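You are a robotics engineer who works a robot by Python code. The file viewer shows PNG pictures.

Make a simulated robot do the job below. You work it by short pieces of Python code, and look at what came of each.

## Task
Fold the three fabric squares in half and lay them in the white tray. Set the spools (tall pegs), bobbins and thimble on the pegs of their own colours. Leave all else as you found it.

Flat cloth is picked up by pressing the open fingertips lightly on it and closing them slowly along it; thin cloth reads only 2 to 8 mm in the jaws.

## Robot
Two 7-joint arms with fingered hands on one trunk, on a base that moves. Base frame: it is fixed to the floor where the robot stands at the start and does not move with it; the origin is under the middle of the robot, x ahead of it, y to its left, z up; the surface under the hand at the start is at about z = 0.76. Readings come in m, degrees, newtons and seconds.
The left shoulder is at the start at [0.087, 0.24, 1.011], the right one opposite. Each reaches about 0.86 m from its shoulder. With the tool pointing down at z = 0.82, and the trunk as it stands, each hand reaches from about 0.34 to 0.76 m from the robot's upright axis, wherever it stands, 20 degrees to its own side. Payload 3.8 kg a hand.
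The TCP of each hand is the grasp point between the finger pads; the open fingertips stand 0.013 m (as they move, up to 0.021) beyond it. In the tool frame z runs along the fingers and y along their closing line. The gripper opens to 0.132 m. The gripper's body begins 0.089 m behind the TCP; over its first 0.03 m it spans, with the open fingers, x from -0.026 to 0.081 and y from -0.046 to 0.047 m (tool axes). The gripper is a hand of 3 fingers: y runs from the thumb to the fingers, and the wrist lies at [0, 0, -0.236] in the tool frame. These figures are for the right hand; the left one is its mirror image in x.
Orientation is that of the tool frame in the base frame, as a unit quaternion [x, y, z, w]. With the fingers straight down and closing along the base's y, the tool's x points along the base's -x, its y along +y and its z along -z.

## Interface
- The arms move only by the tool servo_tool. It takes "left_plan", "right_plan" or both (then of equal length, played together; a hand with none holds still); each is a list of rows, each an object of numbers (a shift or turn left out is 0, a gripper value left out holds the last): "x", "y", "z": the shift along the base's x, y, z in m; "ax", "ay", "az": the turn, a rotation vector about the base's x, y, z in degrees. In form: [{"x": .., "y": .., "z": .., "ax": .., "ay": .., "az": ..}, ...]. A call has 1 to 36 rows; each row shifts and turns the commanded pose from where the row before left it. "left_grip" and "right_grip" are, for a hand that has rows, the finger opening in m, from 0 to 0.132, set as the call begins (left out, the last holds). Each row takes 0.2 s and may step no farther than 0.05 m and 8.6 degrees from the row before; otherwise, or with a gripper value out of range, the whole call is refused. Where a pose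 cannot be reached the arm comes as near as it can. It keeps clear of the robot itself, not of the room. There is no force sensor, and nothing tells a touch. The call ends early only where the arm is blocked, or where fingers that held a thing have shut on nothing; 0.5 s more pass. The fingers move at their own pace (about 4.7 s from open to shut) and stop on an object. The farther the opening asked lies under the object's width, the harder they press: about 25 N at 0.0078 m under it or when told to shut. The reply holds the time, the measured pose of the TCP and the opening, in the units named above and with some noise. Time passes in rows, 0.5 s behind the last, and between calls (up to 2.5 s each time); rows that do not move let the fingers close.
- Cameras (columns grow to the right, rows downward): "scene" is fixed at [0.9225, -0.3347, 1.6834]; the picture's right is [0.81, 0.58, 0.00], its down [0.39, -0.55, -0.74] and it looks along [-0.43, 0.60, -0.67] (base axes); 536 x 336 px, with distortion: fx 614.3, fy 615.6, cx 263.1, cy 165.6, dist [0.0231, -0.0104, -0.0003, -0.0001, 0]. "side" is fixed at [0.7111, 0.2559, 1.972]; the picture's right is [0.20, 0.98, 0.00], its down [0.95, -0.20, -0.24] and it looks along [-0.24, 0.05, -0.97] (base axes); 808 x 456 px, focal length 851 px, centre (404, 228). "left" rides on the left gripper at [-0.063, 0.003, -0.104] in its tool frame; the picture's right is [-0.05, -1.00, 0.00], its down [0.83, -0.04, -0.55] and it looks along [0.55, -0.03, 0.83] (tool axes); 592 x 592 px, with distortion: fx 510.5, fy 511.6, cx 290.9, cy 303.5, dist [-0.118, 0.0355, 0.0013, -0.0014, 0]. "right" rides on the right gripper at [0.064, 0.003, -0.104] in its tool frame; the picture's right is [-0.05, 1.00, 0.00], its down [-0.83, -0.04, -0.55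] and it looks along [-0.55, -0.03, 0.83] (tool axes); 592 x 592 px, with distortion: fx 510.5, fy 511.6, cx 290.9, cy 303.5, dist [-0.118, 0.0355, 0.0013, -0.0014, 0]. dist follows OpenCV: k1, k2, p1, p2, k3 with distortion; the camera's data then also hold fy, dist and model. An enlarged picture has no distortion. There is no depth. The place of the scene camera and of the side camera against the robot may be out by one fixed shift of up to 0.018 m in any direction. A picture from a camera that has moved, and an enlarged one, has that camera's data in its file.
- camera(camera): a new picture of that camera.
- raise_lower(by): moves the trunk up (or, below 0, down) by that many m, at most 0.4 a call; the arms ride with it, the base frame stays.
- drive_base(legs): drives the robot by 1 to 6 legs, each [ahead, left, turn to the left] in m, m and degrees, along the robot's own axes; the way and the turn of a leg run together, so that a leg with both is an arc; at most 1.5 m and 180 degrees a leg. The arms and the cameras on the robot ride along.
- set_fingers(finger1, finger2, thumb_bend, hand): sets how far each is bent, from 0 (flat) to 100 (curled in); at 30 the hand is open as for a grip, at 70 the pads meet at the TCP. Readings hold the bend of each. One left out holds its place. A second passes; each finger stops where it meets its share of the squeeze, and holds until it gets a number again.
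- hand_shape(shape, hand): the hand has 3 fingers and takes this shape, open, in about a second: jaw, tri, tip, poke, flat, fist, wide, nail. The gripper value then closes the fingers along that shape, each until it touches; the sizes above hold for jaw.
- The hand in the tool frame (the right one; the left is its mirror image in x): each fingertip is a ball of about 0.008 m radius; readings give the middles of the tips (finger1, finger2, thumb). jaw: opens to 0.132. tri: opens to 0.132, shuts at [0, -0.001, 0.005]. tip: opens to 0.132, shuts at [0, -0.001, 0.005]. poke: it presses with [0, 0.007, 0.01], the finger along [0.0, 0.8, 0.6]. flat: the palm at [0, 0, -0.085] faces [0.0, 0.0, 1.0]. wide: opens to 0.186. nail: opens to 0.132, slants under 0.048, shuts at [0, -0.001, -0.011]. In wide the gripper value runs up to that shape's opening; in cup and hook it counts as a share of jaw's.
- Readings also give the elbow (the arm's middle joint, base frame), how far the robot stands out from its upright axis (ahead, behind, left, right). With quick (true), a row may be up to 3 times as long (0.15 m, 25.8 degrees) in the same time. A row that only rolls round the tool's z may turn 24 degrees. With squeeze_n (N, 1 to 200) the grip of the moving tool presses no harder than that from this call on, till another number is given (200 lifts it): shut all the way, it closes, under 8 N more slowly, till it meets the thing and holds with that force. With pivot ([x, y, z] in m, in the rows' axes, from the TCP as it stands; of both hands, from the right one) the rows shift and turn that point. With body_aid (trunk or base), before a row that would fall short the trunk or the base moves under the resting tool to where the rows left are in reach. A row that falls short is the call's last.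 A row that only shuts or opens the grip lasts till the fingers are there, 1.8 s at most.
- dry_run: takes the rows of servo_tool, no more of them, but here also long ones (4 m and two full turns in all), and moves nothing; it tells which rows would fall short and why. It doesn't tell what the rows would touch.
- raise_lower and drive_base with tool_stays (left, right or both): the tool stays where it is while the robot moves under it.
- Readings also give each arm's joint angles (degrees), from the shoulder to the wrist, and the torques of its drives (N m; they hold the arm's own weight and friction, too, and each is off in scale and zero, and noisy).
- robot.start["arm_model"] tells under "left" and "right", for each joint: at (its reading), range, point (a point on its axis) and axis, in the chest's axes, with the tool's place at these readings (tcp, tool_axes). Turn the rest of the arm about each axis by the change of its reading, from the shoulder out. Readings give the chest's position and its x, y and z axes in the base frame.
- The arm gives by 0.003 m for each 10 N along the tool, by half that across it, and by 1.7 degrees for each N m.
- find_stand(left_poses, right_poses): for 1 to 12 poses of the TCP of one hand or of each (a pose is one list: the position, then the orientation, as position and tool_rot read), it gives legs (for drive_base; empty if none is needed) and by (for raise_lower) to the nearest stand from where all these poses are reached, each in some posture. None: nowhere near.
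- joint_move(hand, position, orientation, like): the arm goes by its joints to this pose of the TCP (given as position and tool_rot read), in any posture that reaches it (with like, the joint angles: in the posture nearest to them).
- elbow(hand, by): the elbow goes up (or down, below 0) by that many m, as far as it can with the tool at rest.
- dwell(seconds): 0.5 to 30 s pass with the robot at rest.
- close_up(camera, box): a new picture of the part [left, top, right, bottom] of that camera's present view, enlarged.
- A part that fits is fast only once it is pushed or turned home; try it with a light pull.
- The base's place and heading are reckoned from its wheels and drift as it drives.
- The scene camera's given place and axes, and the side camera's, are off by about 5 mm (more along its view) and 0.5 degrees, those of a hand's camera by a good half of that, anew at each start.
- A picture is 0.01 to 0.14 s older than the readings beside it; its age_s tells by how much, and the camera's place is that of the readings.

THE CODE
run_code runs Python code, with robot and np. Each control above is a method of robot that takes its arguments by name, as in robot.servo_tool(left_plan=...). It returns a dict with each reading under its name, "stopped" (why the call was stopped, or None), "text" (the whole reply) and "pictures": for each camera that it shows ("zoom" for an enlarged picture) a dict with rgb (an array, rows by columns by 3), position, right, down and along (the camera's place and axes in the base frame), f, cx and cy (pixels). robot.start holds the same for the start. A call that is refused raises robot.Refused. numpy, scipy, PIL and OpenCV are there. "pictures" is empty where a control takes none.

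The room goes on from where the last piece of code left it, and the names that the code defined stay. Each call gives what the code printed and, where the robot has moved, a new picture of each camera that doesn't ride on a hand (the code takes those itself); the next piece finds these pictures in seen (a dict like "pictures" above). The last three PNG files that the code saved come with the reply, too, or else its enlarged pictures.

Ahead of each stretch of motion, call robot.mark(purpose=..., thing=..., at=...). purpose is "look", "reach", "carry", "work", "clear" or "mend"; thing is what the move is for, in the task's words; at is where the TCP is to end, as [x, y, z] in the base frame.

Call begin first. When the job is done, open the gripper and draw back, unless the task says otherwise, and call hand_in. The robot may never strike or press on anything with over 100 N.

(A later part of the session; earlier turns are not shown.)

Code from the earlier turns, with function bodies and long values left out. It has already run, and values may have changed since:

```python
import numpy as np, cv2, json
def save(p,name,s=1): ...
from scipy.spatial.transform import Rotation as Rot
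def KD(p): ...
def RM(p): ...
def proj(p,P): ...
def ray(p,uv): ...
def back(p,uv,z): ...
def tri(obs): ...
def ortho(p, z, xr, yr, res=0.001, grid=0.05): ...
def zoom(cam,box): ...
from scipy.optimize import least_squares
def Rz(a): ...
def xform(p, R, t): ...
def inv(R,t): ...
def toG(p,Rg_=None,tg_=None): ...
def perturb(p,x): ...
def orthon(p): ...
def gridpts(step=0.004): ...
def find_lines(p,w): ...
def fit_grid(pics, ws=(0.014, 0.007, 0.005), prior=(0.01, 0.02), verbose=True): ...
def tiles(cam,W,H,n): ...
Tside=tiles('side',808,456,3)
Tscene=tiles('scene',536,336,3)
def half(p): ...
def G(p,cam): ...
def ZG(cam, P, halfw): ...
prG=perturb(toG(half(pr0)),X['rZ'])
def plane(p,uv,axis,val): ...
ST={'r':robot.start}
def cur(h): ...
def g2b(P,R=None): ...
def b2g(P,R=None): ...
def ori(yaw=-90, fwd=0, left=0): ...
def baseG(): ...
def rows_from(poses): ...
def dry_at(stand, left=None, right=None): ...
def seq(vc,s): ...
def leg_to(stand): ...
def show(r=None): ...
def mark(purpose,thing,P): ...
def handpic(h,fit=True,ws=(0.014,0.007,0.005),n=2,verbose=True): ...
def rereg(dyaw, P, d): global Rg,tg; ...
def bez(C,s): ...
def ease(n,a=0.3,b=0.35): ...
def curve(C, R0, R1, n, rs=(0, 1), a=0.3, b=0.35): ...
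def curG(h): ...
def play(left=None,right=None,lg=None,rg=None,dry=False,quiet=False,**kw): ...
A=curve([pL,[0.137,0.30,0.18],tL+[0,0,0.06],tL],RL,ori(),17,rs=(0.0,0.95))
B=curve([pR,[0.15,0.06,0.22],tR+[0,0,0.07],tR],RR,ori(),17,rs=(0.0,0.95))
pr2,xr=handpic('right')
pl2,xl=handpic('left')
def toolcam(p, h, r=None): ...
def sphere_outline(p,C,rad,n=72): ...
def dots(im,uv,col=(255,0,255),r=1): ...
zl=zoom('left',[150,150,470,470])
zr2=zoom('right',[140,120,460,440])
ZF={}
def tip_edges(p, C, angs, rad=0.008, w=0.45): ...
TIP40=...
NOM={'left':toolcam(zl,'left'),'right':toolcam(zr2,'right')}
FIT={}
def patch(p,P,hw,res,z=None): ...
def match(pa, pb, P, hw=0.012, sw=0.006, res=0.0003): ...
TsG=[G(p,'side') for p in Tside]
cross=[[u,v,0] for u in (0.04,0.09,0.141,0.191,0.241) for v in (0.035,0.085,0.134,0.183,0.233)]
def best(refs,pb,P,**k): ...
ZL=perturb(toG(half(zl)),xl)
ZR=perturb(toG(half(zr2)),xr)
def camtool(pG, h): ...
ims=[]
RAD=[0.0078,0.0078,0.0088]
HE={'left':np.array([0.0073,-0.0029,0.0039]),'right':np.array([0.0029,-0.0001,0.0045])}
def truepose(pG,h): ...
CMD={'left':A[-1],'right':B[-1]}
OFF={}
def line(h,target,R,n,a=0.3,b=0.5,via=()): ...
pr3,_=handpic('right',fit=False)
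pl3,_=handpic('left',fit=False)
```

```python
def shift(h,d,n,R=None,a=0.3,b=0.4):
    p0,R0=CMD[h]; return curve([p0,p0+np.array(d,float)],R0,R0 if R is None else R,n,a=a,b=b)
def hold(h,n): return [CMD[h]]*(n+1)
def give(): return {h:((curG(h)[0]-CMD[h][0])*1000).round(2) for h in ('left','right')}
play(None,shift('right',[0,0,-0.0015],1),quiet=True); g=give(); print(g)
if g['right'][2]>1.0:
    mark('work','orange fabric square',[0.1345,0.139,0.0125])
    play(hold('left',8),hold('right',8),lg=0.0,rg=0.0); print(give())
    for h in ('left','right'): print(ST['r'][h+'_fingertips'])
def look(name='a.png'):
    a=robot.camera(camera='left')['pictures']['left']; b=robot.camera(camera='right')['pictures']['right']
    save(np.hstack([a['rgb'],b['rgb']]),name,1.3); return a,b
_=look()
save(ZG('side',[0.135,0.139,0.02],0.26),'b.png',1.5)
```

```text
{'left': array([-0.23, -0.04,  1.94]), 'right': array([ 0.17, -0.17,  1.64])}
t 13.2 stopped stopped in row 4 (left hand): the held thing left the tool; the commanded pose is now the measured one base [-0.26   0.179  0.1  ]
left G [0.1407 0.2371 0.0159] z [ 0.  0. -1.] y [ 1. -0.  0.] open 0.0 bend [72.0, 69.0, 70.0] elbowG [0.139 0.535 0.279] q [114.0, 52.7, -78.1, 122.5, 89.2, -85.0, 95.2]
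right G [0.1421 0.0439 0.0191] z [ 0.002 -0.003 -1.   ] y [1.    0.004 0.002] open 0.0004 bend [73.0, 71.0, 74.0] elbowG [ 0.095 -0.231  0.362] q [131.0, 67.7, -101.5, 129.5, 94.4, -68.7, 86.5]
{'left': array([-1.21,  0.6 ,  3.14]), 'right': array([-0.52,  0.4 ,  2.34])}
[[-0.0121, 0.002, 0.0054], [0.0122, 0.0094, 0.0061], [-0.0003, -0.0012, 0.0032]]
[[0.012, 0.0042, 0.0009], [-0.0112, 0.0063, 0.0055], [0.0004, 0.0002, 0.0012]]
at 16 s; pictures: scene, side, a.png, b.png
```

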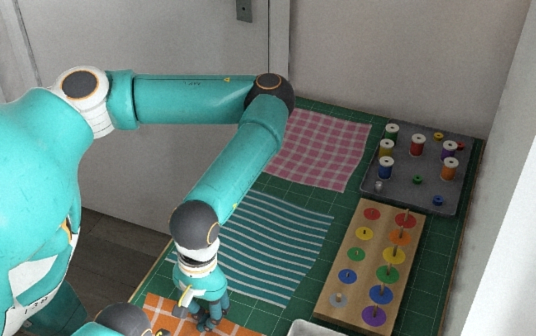

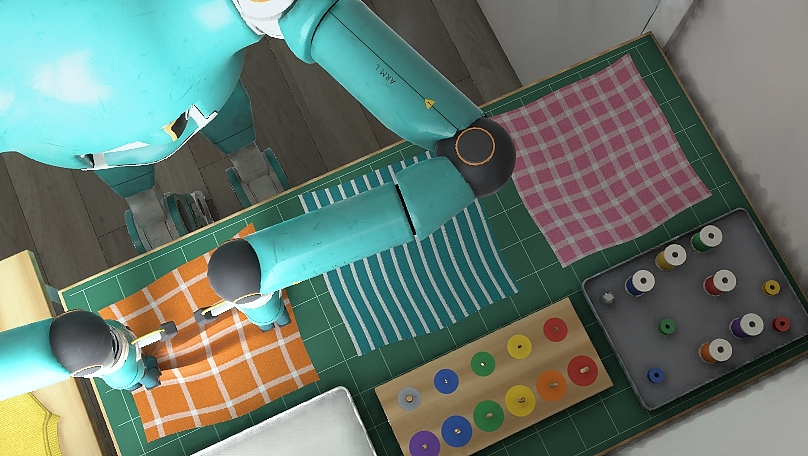

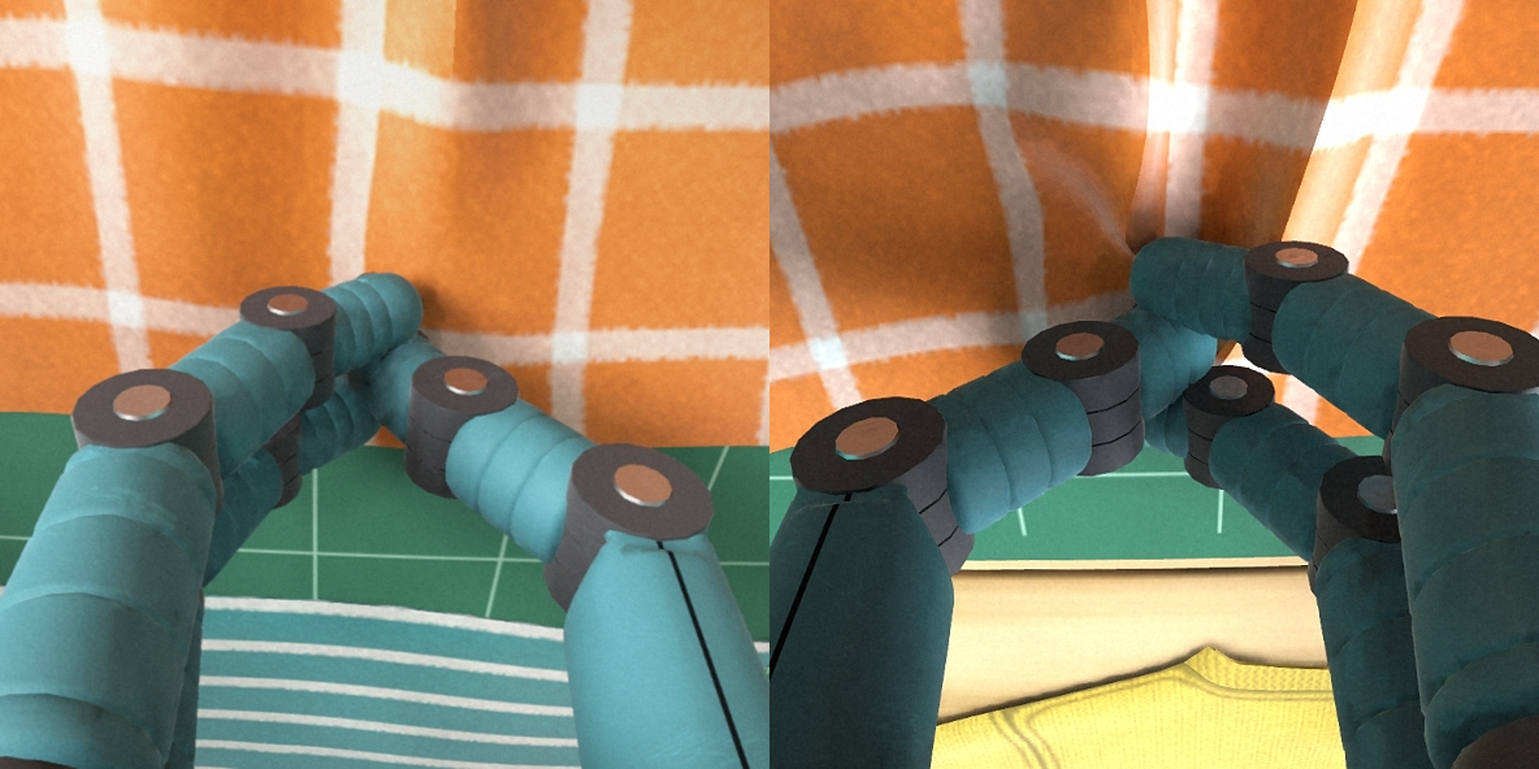

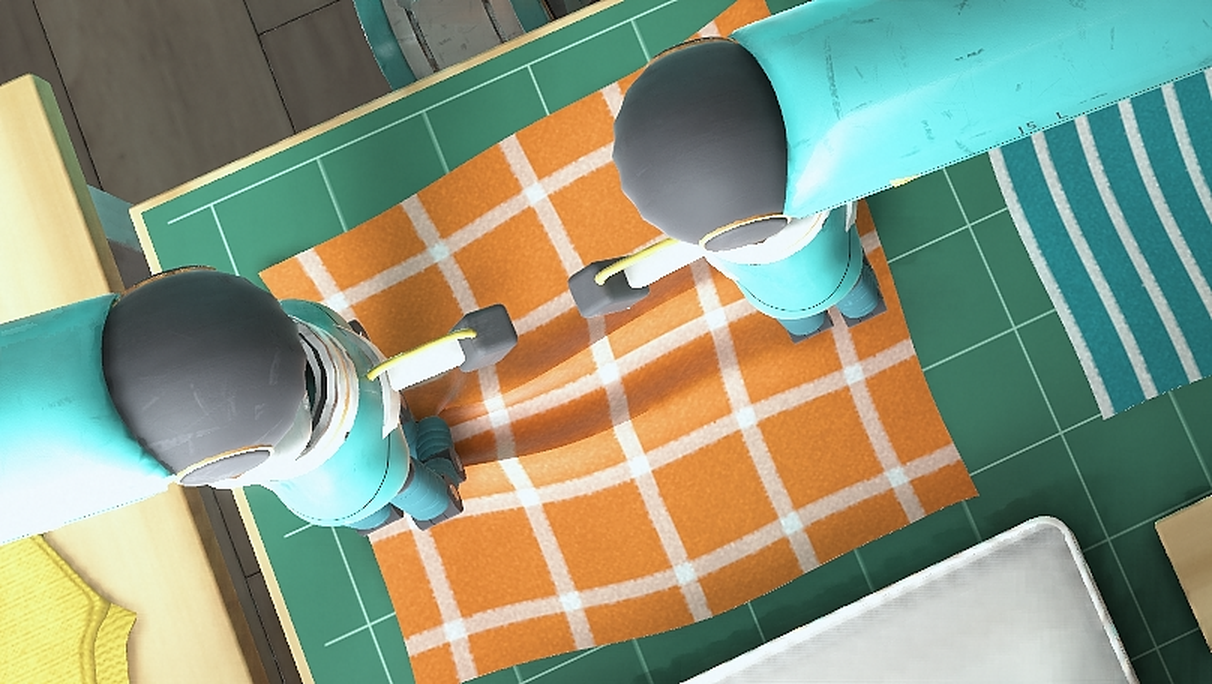

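```python
print(ST['r']['text'])
a=zoom('left',[190,150,420,380]); b=zoom('right',[190,130,420,360])
save(np.hstack([a['rgb'],b['rgb']]),'a.png',1.35)
save(ZG('scene',[0.135,0.236,0.02],0.1),'b.png',2)
save(ZG('side',[0.15,0.06,0.02],0.1),'c.png',1.5)
```

```text
t: 13.2
left_position: [0.482, 0.1054, 0.7742]
left_tool_rot: [0.623, 0.783, 0.0, 0.0]
left_opening: 0.0
left_shape: jaw
left_bend: [72.0, 69.0, 70.0]
left_fingertips: [[-0.0121, 0.002, 0.0054], [0.0122, 0.0094, 0.0061], [-0.0003, -0.0012, 0.0032]]
left_joint angles: [114.0, 52.7, -78.1, 122.5, 89.2, -85.0, 95.2]
left_joint torques: [11.79, 3.02, 5.02, -0.42, 0.05, 0.22, 0.04]
left_elbow: [0.4129, 0.3951, 1.0371]
right_position: [0.5268, -0.0825, 0.7774]
right_tool_rot: [0.621, 0.784, 0.0, 0.002]
right_opening: 0.0004
right_shape: jaw
right_bend: [73.0, 71.0, 74.0]
right_fingertips: [[0.012, 0.0042, 0.0009], [-0.0112, 0.0063, 0.0055], [0.0004, 0.0002, 0.0012]]
right_joint angles: [131.0, 67.7, -101.5, 129.5, 94.4, -68.7, 86.5]
right_joint torques: [11.99, 1.67, 3.74, -1.61, 0.08, -0.06, -0.17]
right_elbow: [0.5429, -0.361, 1.12]
left joints allow a turn about the tool's z of: [260.0, -70.0]
right joints allow a turn about the tool's z of: [80.0, -260.0]
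trunk travel left (down, up): [-0.324, 0.157]
robot x, y, heading: [0.1047, -0.041, 13.1]
stands out: [0.47, 0.28, 0.42, 0.49]
chest position: [0.1548, -0.0297, 1.0242]
chest axes: [[0.8352, 0.1939, -0.5147], [-0.2262, 0.9741, 0.0], [0.5014, 0.1165, 0.8574]]
stopped in row 4 (left hand): the held thing left the tool; the commanded pose is now the measured one
at 21 s; pictures: a.png, b.png, c.png
```

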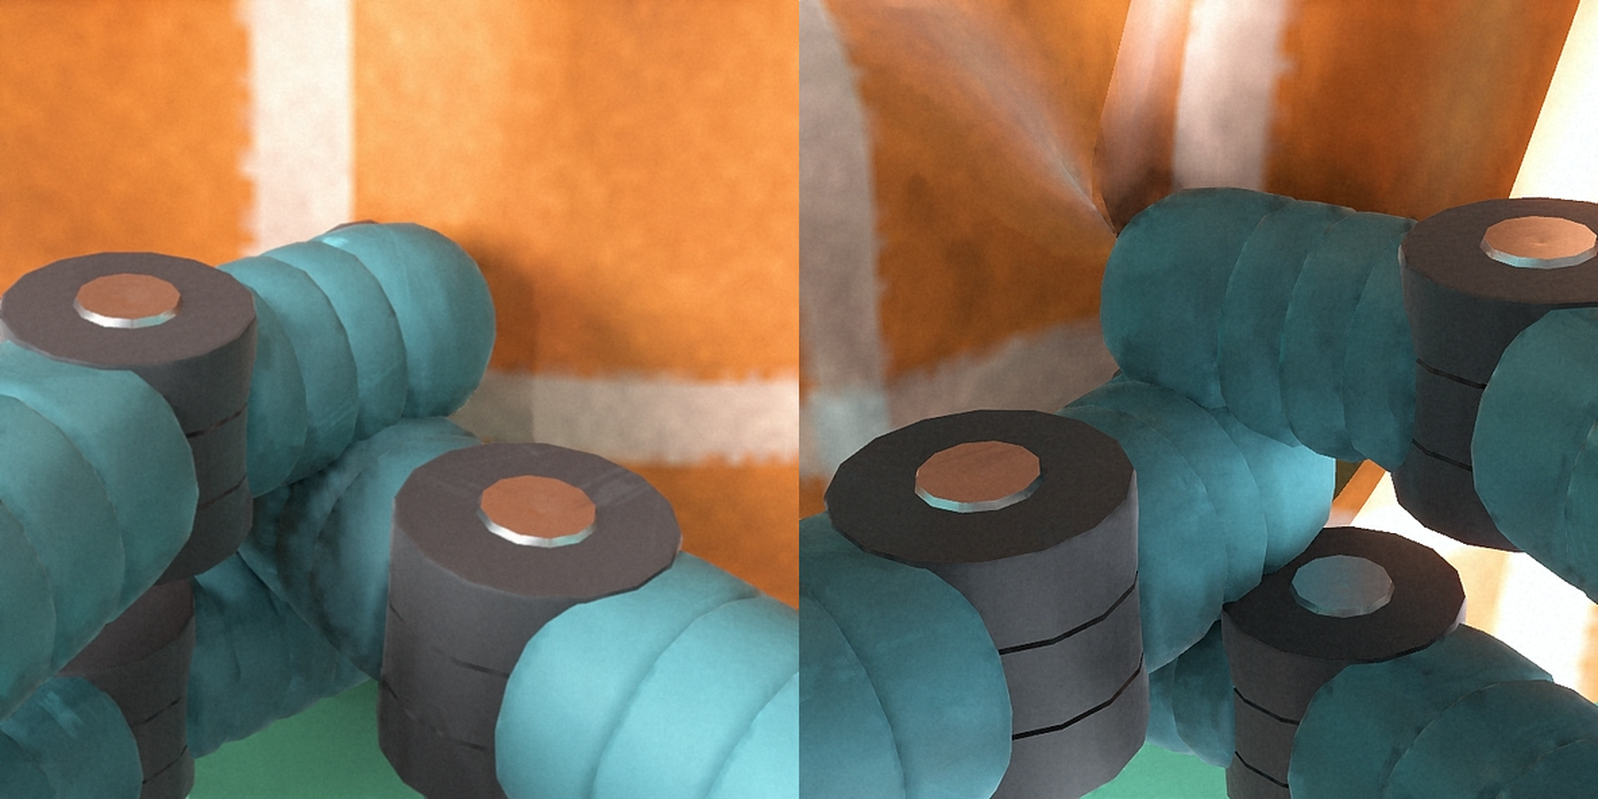

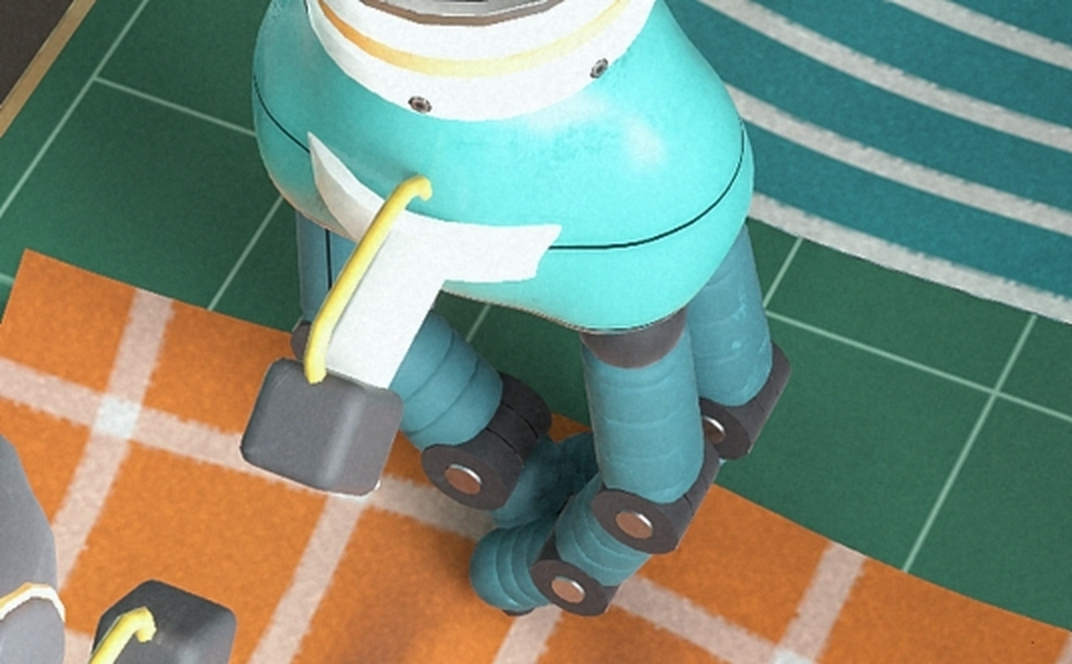

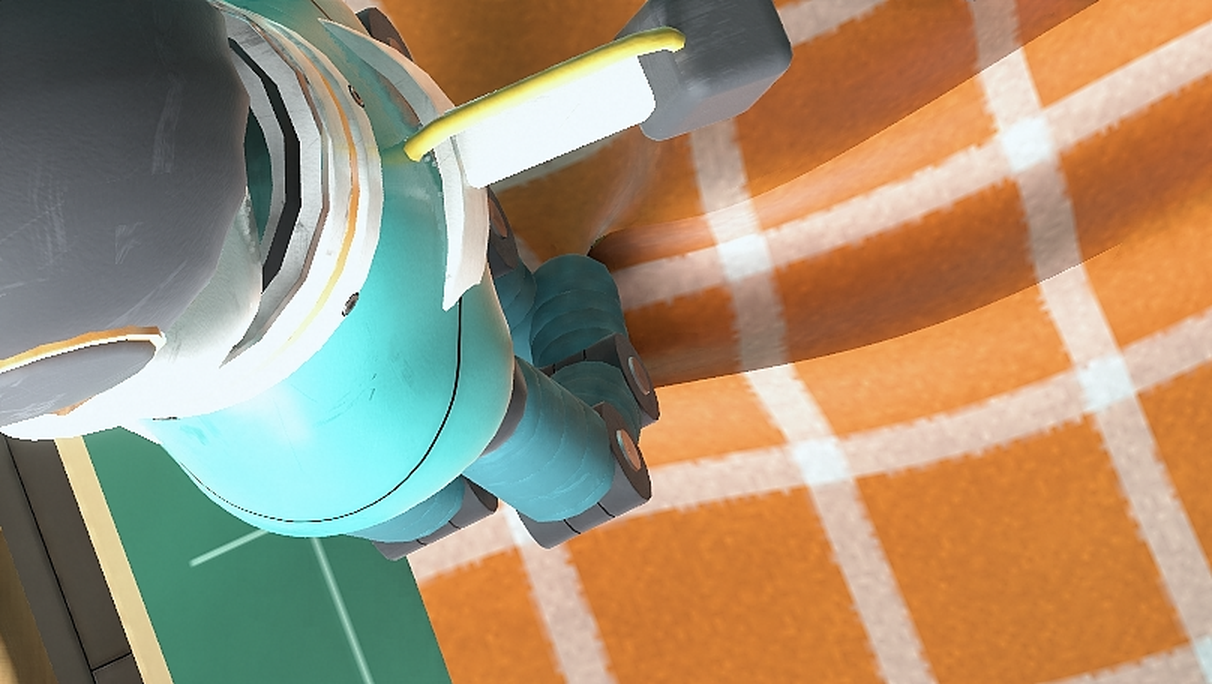

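```python
CMD={h:(curG(h)[0],ori()) for h in ('left','right')}
CMD={h:curG(h) for h in ('left','right')}
mark('mend','orange fabric square',[0.1345,0.139,0.026])
play(shift('left',[0,0,0.011],4,R=ori())+[],shift('right',[0,0,0.013],4,R=ori(fwd=0.25)),quiet=True)
_=look('b.png')
play(hold('left',1),hold('right',1),lg=0.075,rg=0.075); print(give())
for h in ('left','right'): print(ST['r'][h+'_fingertips'])
_=look()
save(ZG('side',[0.135,0.139,0.02],0.26),'c.png',1.5)
```

```text
t 24.7 stopped None base [-0.26   0.179  0.1  ]
left G [0.1409 0.2371 0.0253] z [-0.001  0.002 -1.   ] y [ 1.     0.001 -0.001] open 0.076 bend [47.0, 47.0, 47.0] elbowG [0.138 0.535 0.284] q [114.9, 53.0, -77.2, 122.6, 90.6, -85.7, 95.1]
right G [0.142  0.0444 0.0305] z [ 0.002 -0.003 -1.   ] y [1.    0.004 0.002] open 0.0746 bend [47.0, 47.0, 48.0] elbowG [ 0.093 -0.232  0.368] q [132.1, 68.3, -100.5, 129.6, 96.2, -69.8, 85.9]
{'left': array([ 0.19, -0.04, -1.6 ]), 'right': array([-0.1 ,  0.43, -1.6 ])}
[[-0.0124, 0.0458, 0.0065], [0.0124, 0.0461, 0.0051], [0.0003, -0.0474, 0.0044]]
[[0.0121, 0.0441, 0.0051], [-0.0125, 0.0458, 0.0056], [0.0002, -0.0463, 0.0034]]
at 25 s; pictures: scene, side, b.png, a.png, c.png
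```

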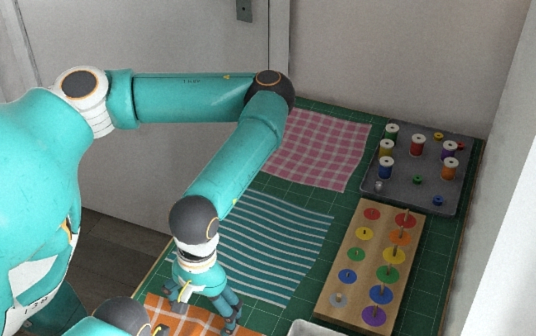

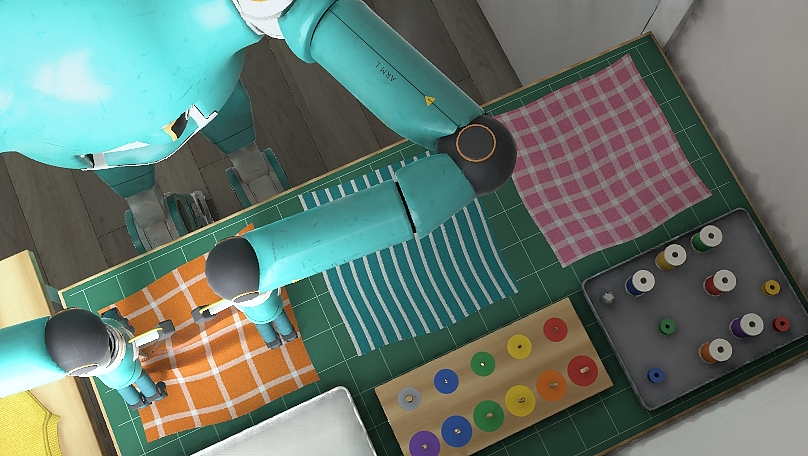

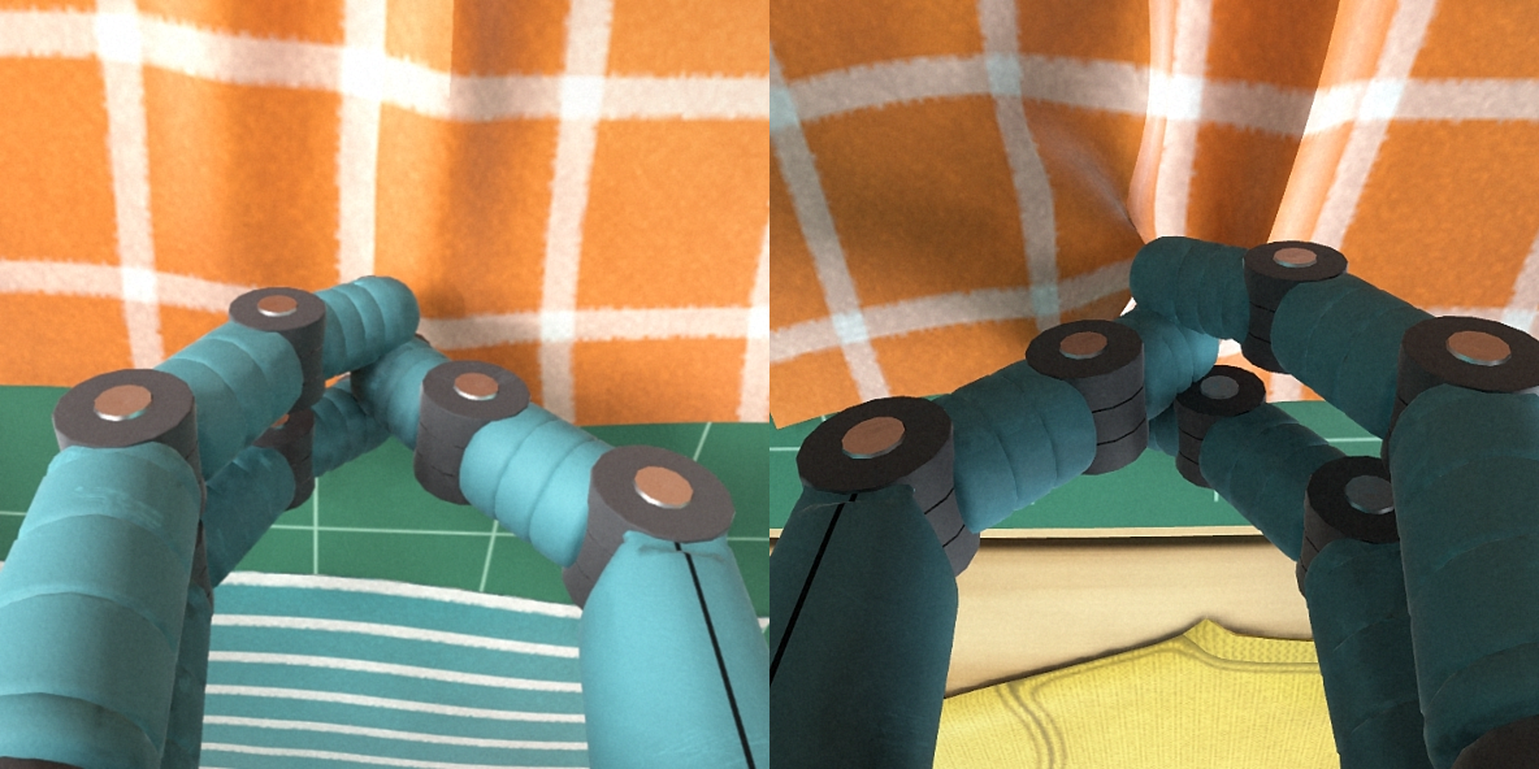

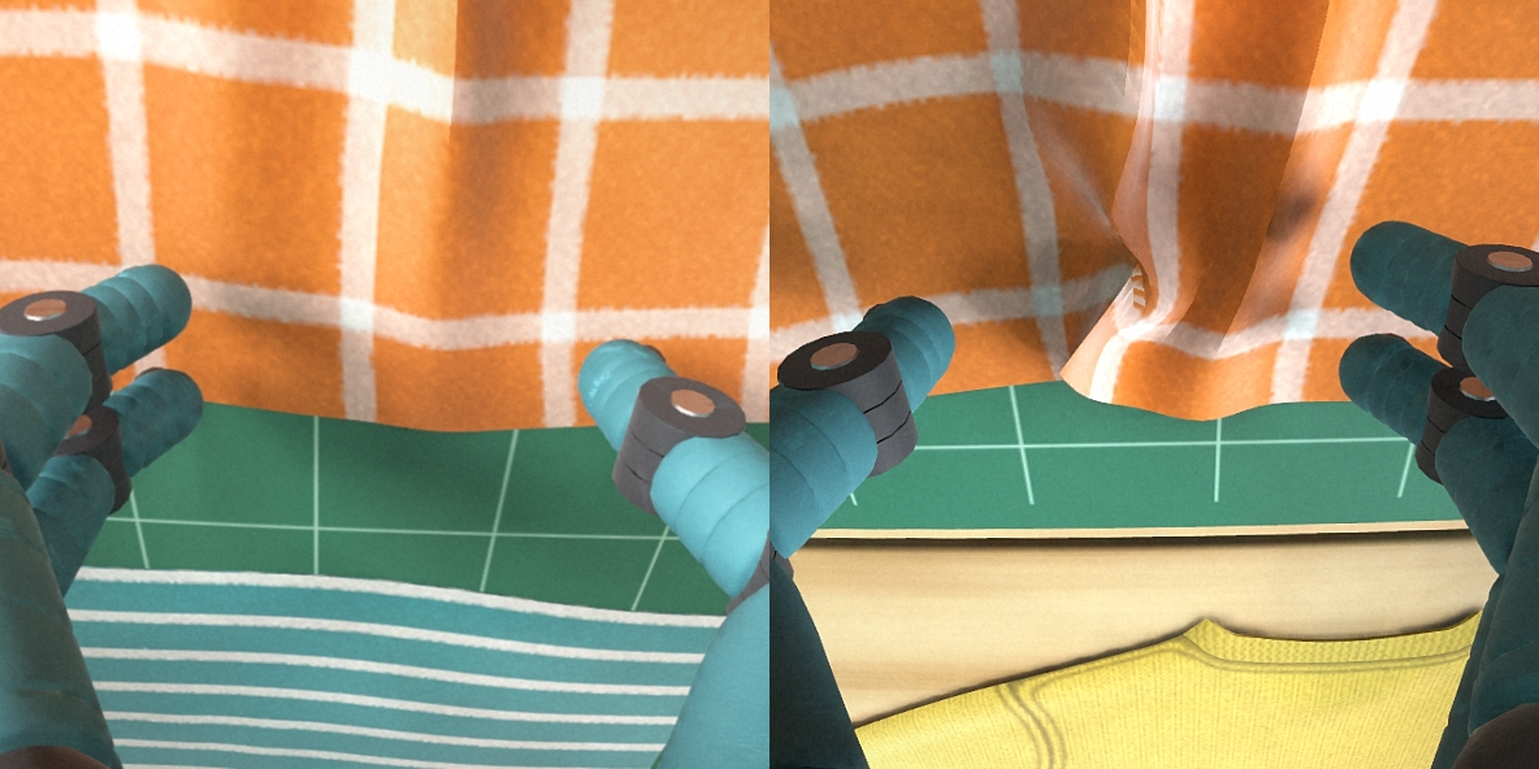

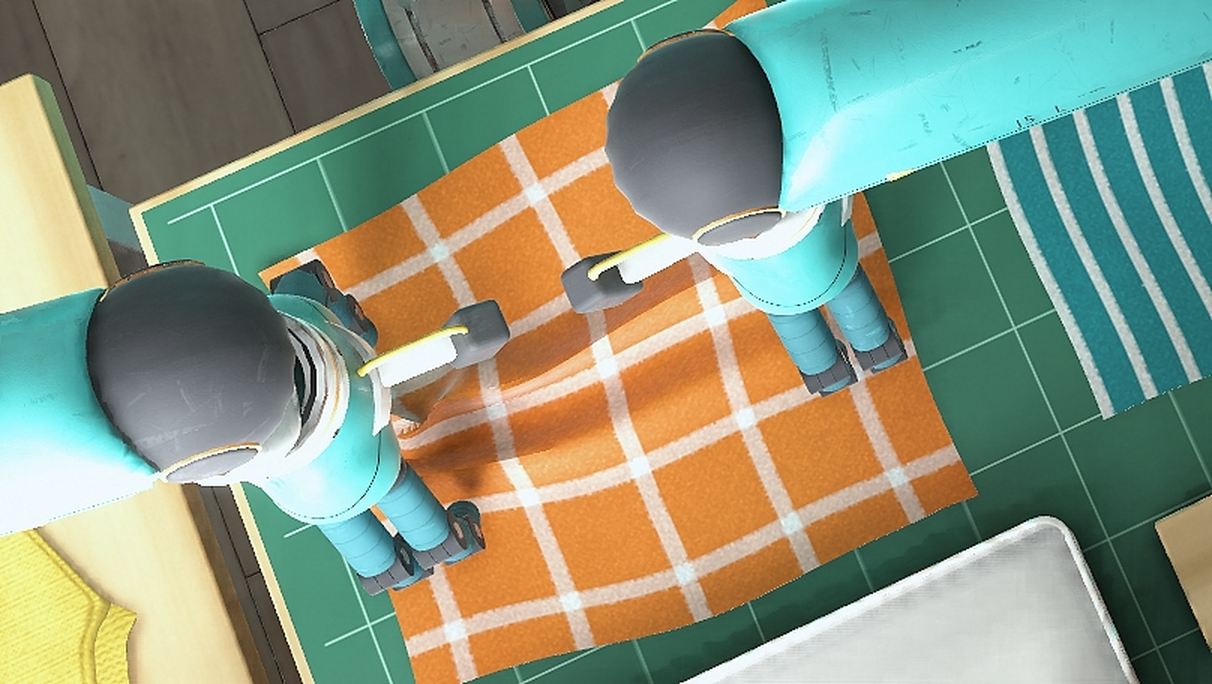

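```python
b=zoom('right',[190,120,420,350]); a=zoom('left',[180,130,440,390])
save(np.hstack([a['rgb'],b['rgb']]),'a.png',1.35)
save(ZG('side',[0.135,0.07,0.0],0.1),'b.png',1.8)
save(ZG('scene',[0.135,0.23,0.01],0.12),'c.png',2)
```

```text
at 25 s; pictures: a.png, b.png, c.png
```

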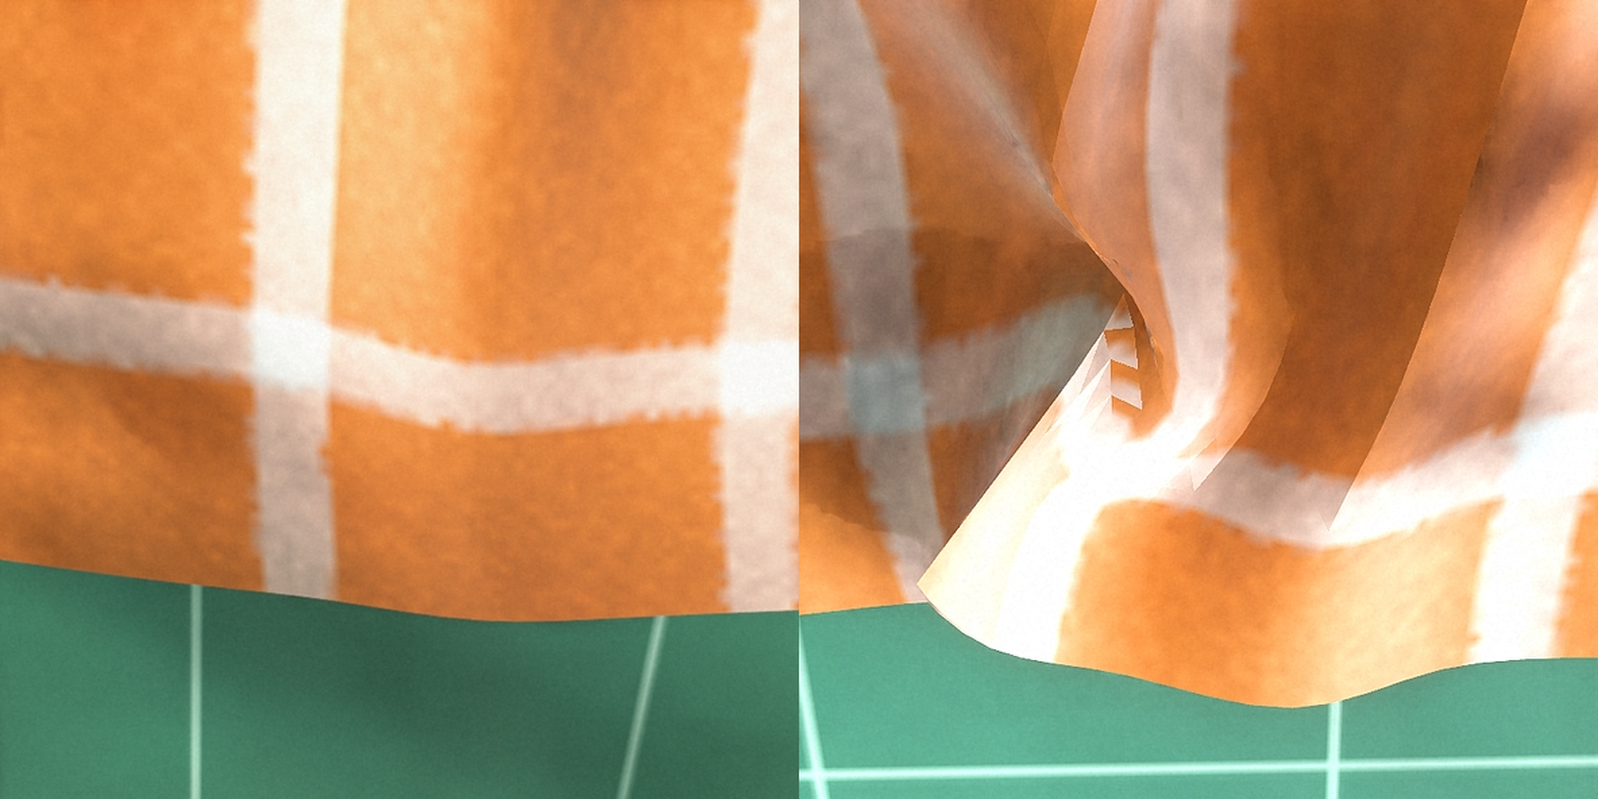

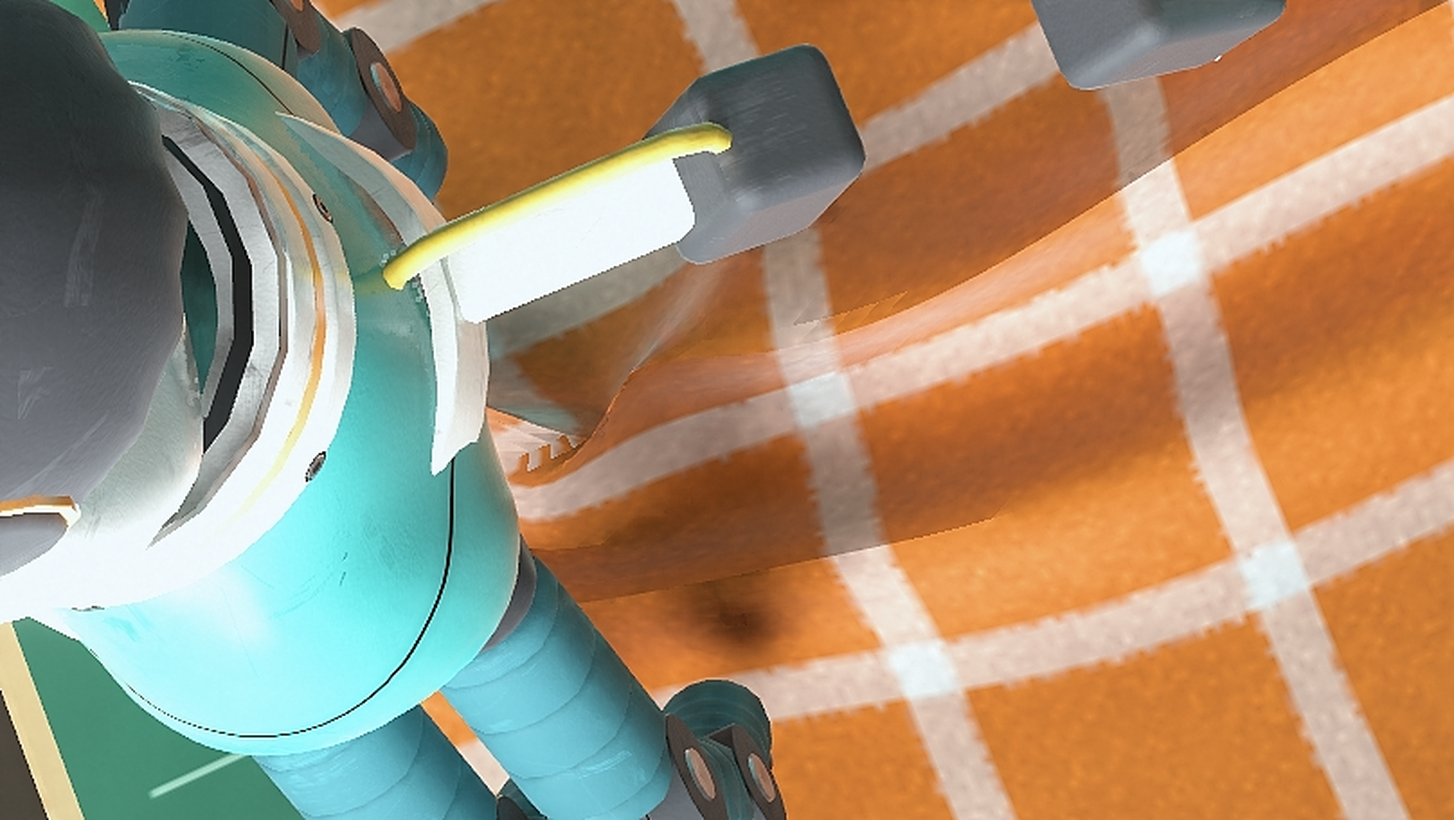

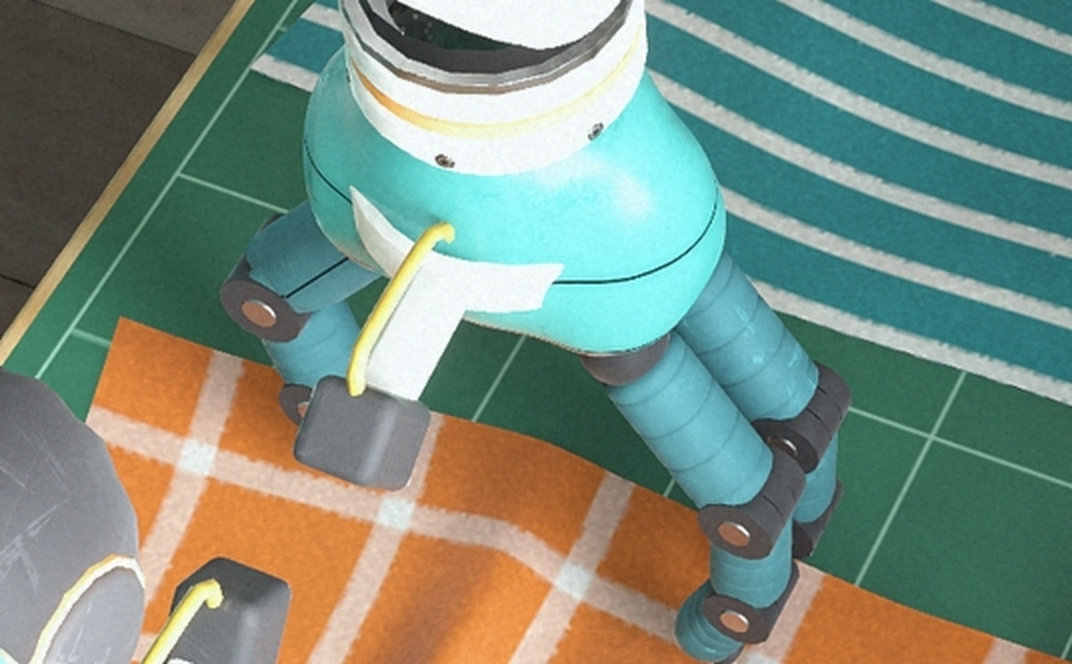

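```python
CMD={'left':(curG('left')[0],ori()),'right':(curG('right')[0],ori(fwd=0.25))}
def to(h,P,n,R=None,a=0.3,b=0.6,via=()):
    p0,R0=CMD[h]; return curve([p0]+[np.array(v,float) for v in via]+[np.array(P,float)],R0,R0 if R is None else R,n,a=a,b=b)
mark('mend','orange fabric square',[0.1345,0.139,0.0135])
play(to('left',[0.1419,0.2335,0.0138],3),to('right',[0.1445,0.0445,0.0176],3),quiet=True); print(give())
play(hold('left',1),hold('right',1),lg=0.083,rg=0.115); print(give())
for h in ('left','right'): print(ST['r'][h+'_fingertips'])
_=look()
save(ZG('side',[0.135,0.139,0.02],0.26),'c.png',1.5)
```

```text
{'left': array([0.27, 0.28, 1.1 ]), 'right': array([-0.18, -0.16,  0.9 ])}
t 27.0 stopped None base [-0.26   0.179  0.1  ]
left G [0.1413 0.2334 0.015 ] z [ 0.003  0.002 -1.   ] y [ 1.    -0.     0.003] open 0.0828 bend [45.0, 45.0, 45.0] elbowG [0.14  0.531 0.277] q [114.0, 51.9, -78.0, 122.1, 88.9, -85.2, 95.5]
right G [0.1446 0.0443 0.0182] z [ 0.002 -0.003 -1.   ] y [1.    0.004 0.002] open 0.1168 bend [35.0, 35.0, 34.0] elbowG [ 0.096 -0.23   0.36 ] q [130.6, 67.6, -101.1, 128.8, 94.4, -68.9, 86.0]
{'left': array([-0.64, -0.13,  1.2 ]), 'right': array([ 0.11, -0.23,  0.6 ])}
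[[-0.0116, 0.0505, 0.0048], [0.012, 0.0493, 0.0052], [0.0003, -0.0499, 0.0049]]
[[0.0119, 0.0662, 0.0053], [-0.0119, 0.0653, 0.0048], [-0.0002, -0.0671, 0.0038]]
at 27 s; pictures: scene, side, a.png, c.png
```

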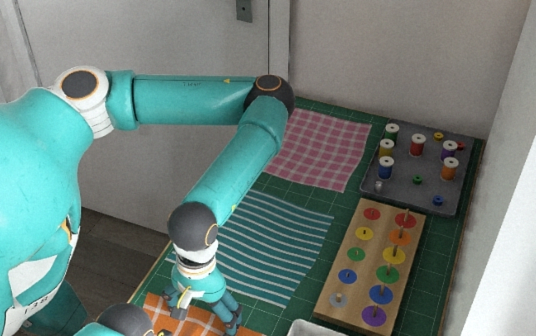

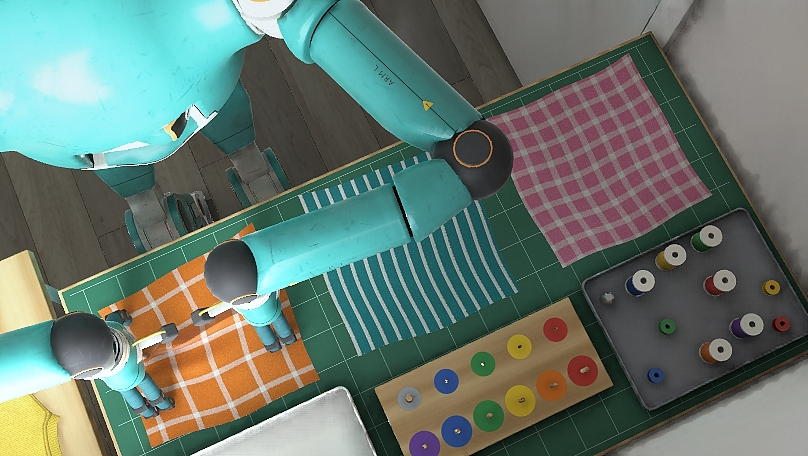

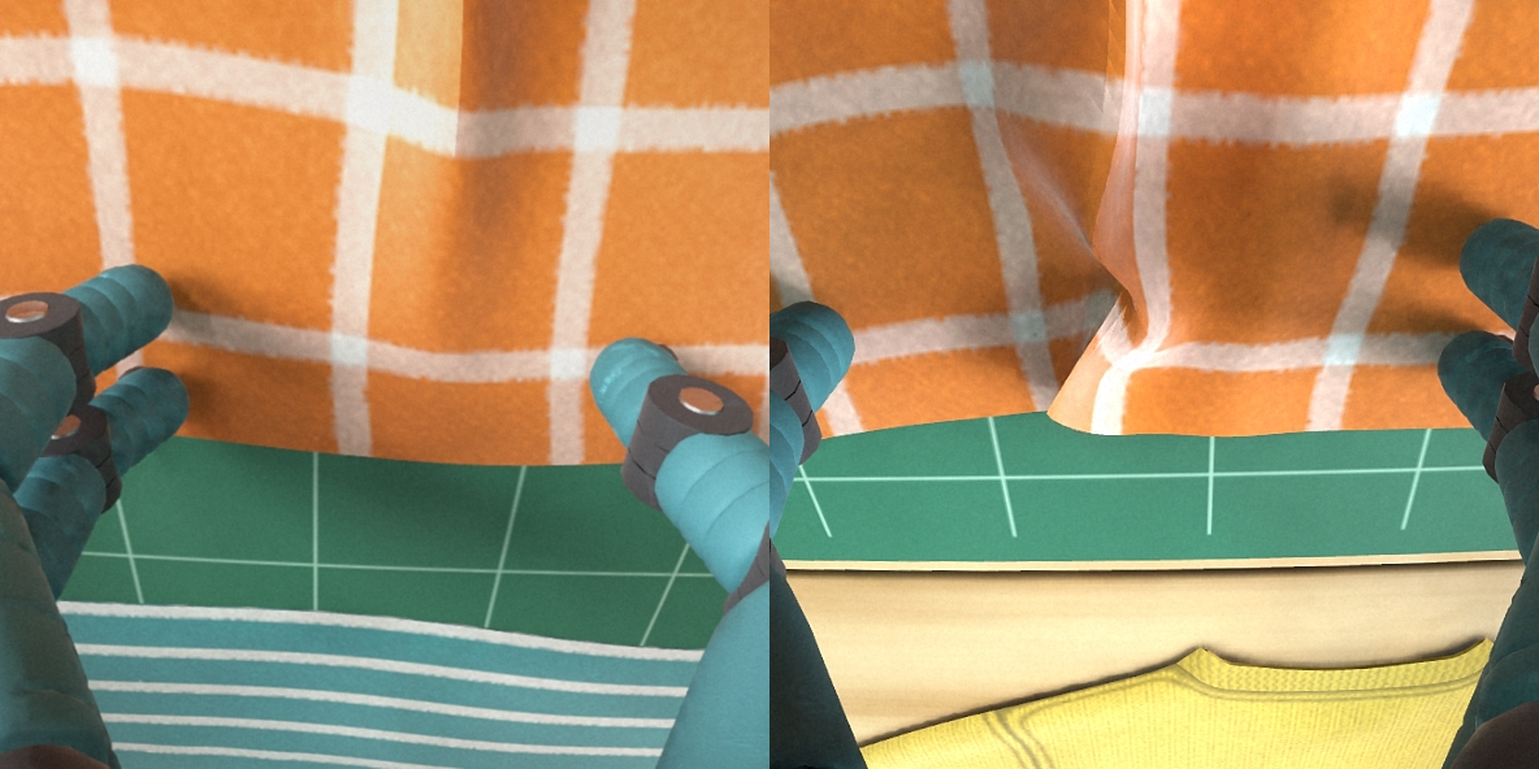

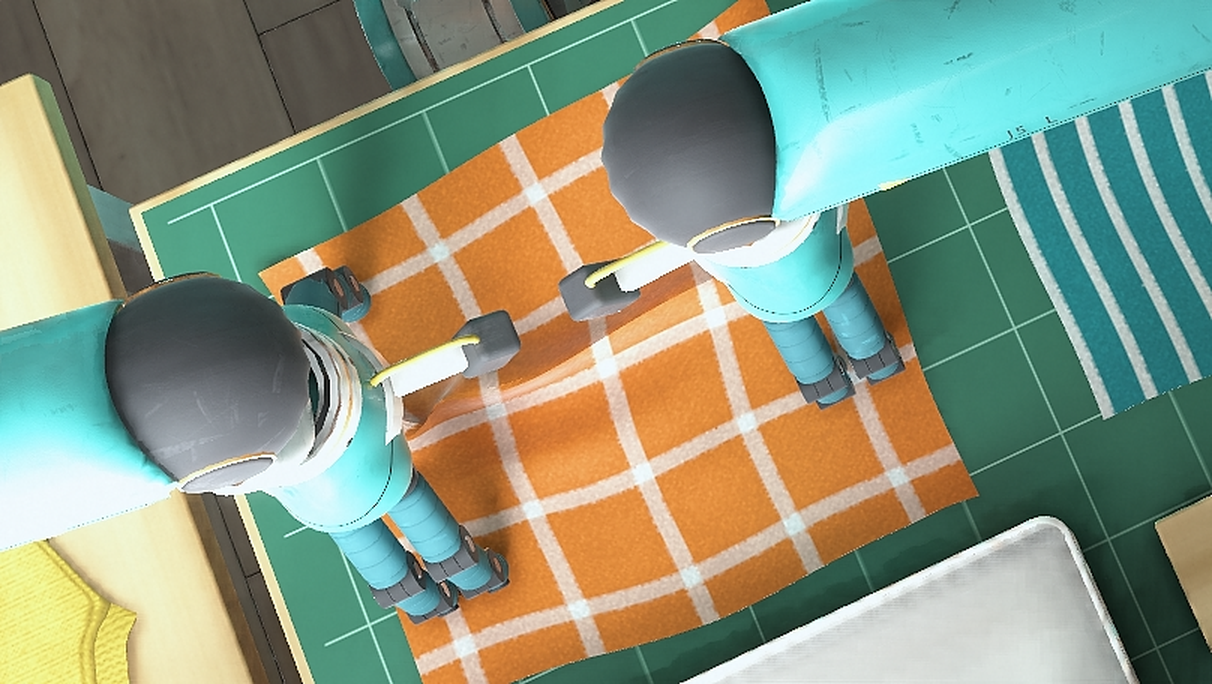

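```python
play(None,to('right',[0.1445,0.0445,0.0176],2,R=ori(fwd=2.0)),quiet=True); g=give(); print(g)
if g['right'][2]<0.8:
    play(None,shift('right',[0,0,-0.0009],1),quiet=True); print(give())
play(None,shift('right',[-0.024,-0.002,0],7)); print(give())
_=look()
save(ZG('side',[0.135,0.139,0.02],0.26),'c.png',1.5)
```

```text
{'left': array([0.42, 0.04, 0.9 ]), 'right': array([-0.11, -0.28,  1.4 ])}
t 29.7 stopped None base [-0.26   0.179  0.1  ]
left G [0.1429 0.2337 0.0146] z [ 0.003  0.002 -1.   ] y [ 1.    -0.002  0.003] open 0.0832 bend [45.0, 45.0, 45.0] elbowG [0.14  0.531 0.277] q [113.9, 52.0, -78.0, 122.0, 88.8, -85.2, 95.3]
right G [0.1211 0.0423 0.0187] z [ 0.036  0.    -0.999] y [0.999 0.004 0.036] open 0.1154 bend [35.0, 35.0, 35.0] elbowG [ 0.092 -0.237  0.362] q [130.7, 68.9, -100.9, 135.4, 90.5, -68.8, 92.3]
{'left': array([0.98, 0.22, 0.8 ]), 'right': array([ 0.56, -0.18,  1.1 ])}
at 30 s; pictures: scene, side, a.png, c.png
```

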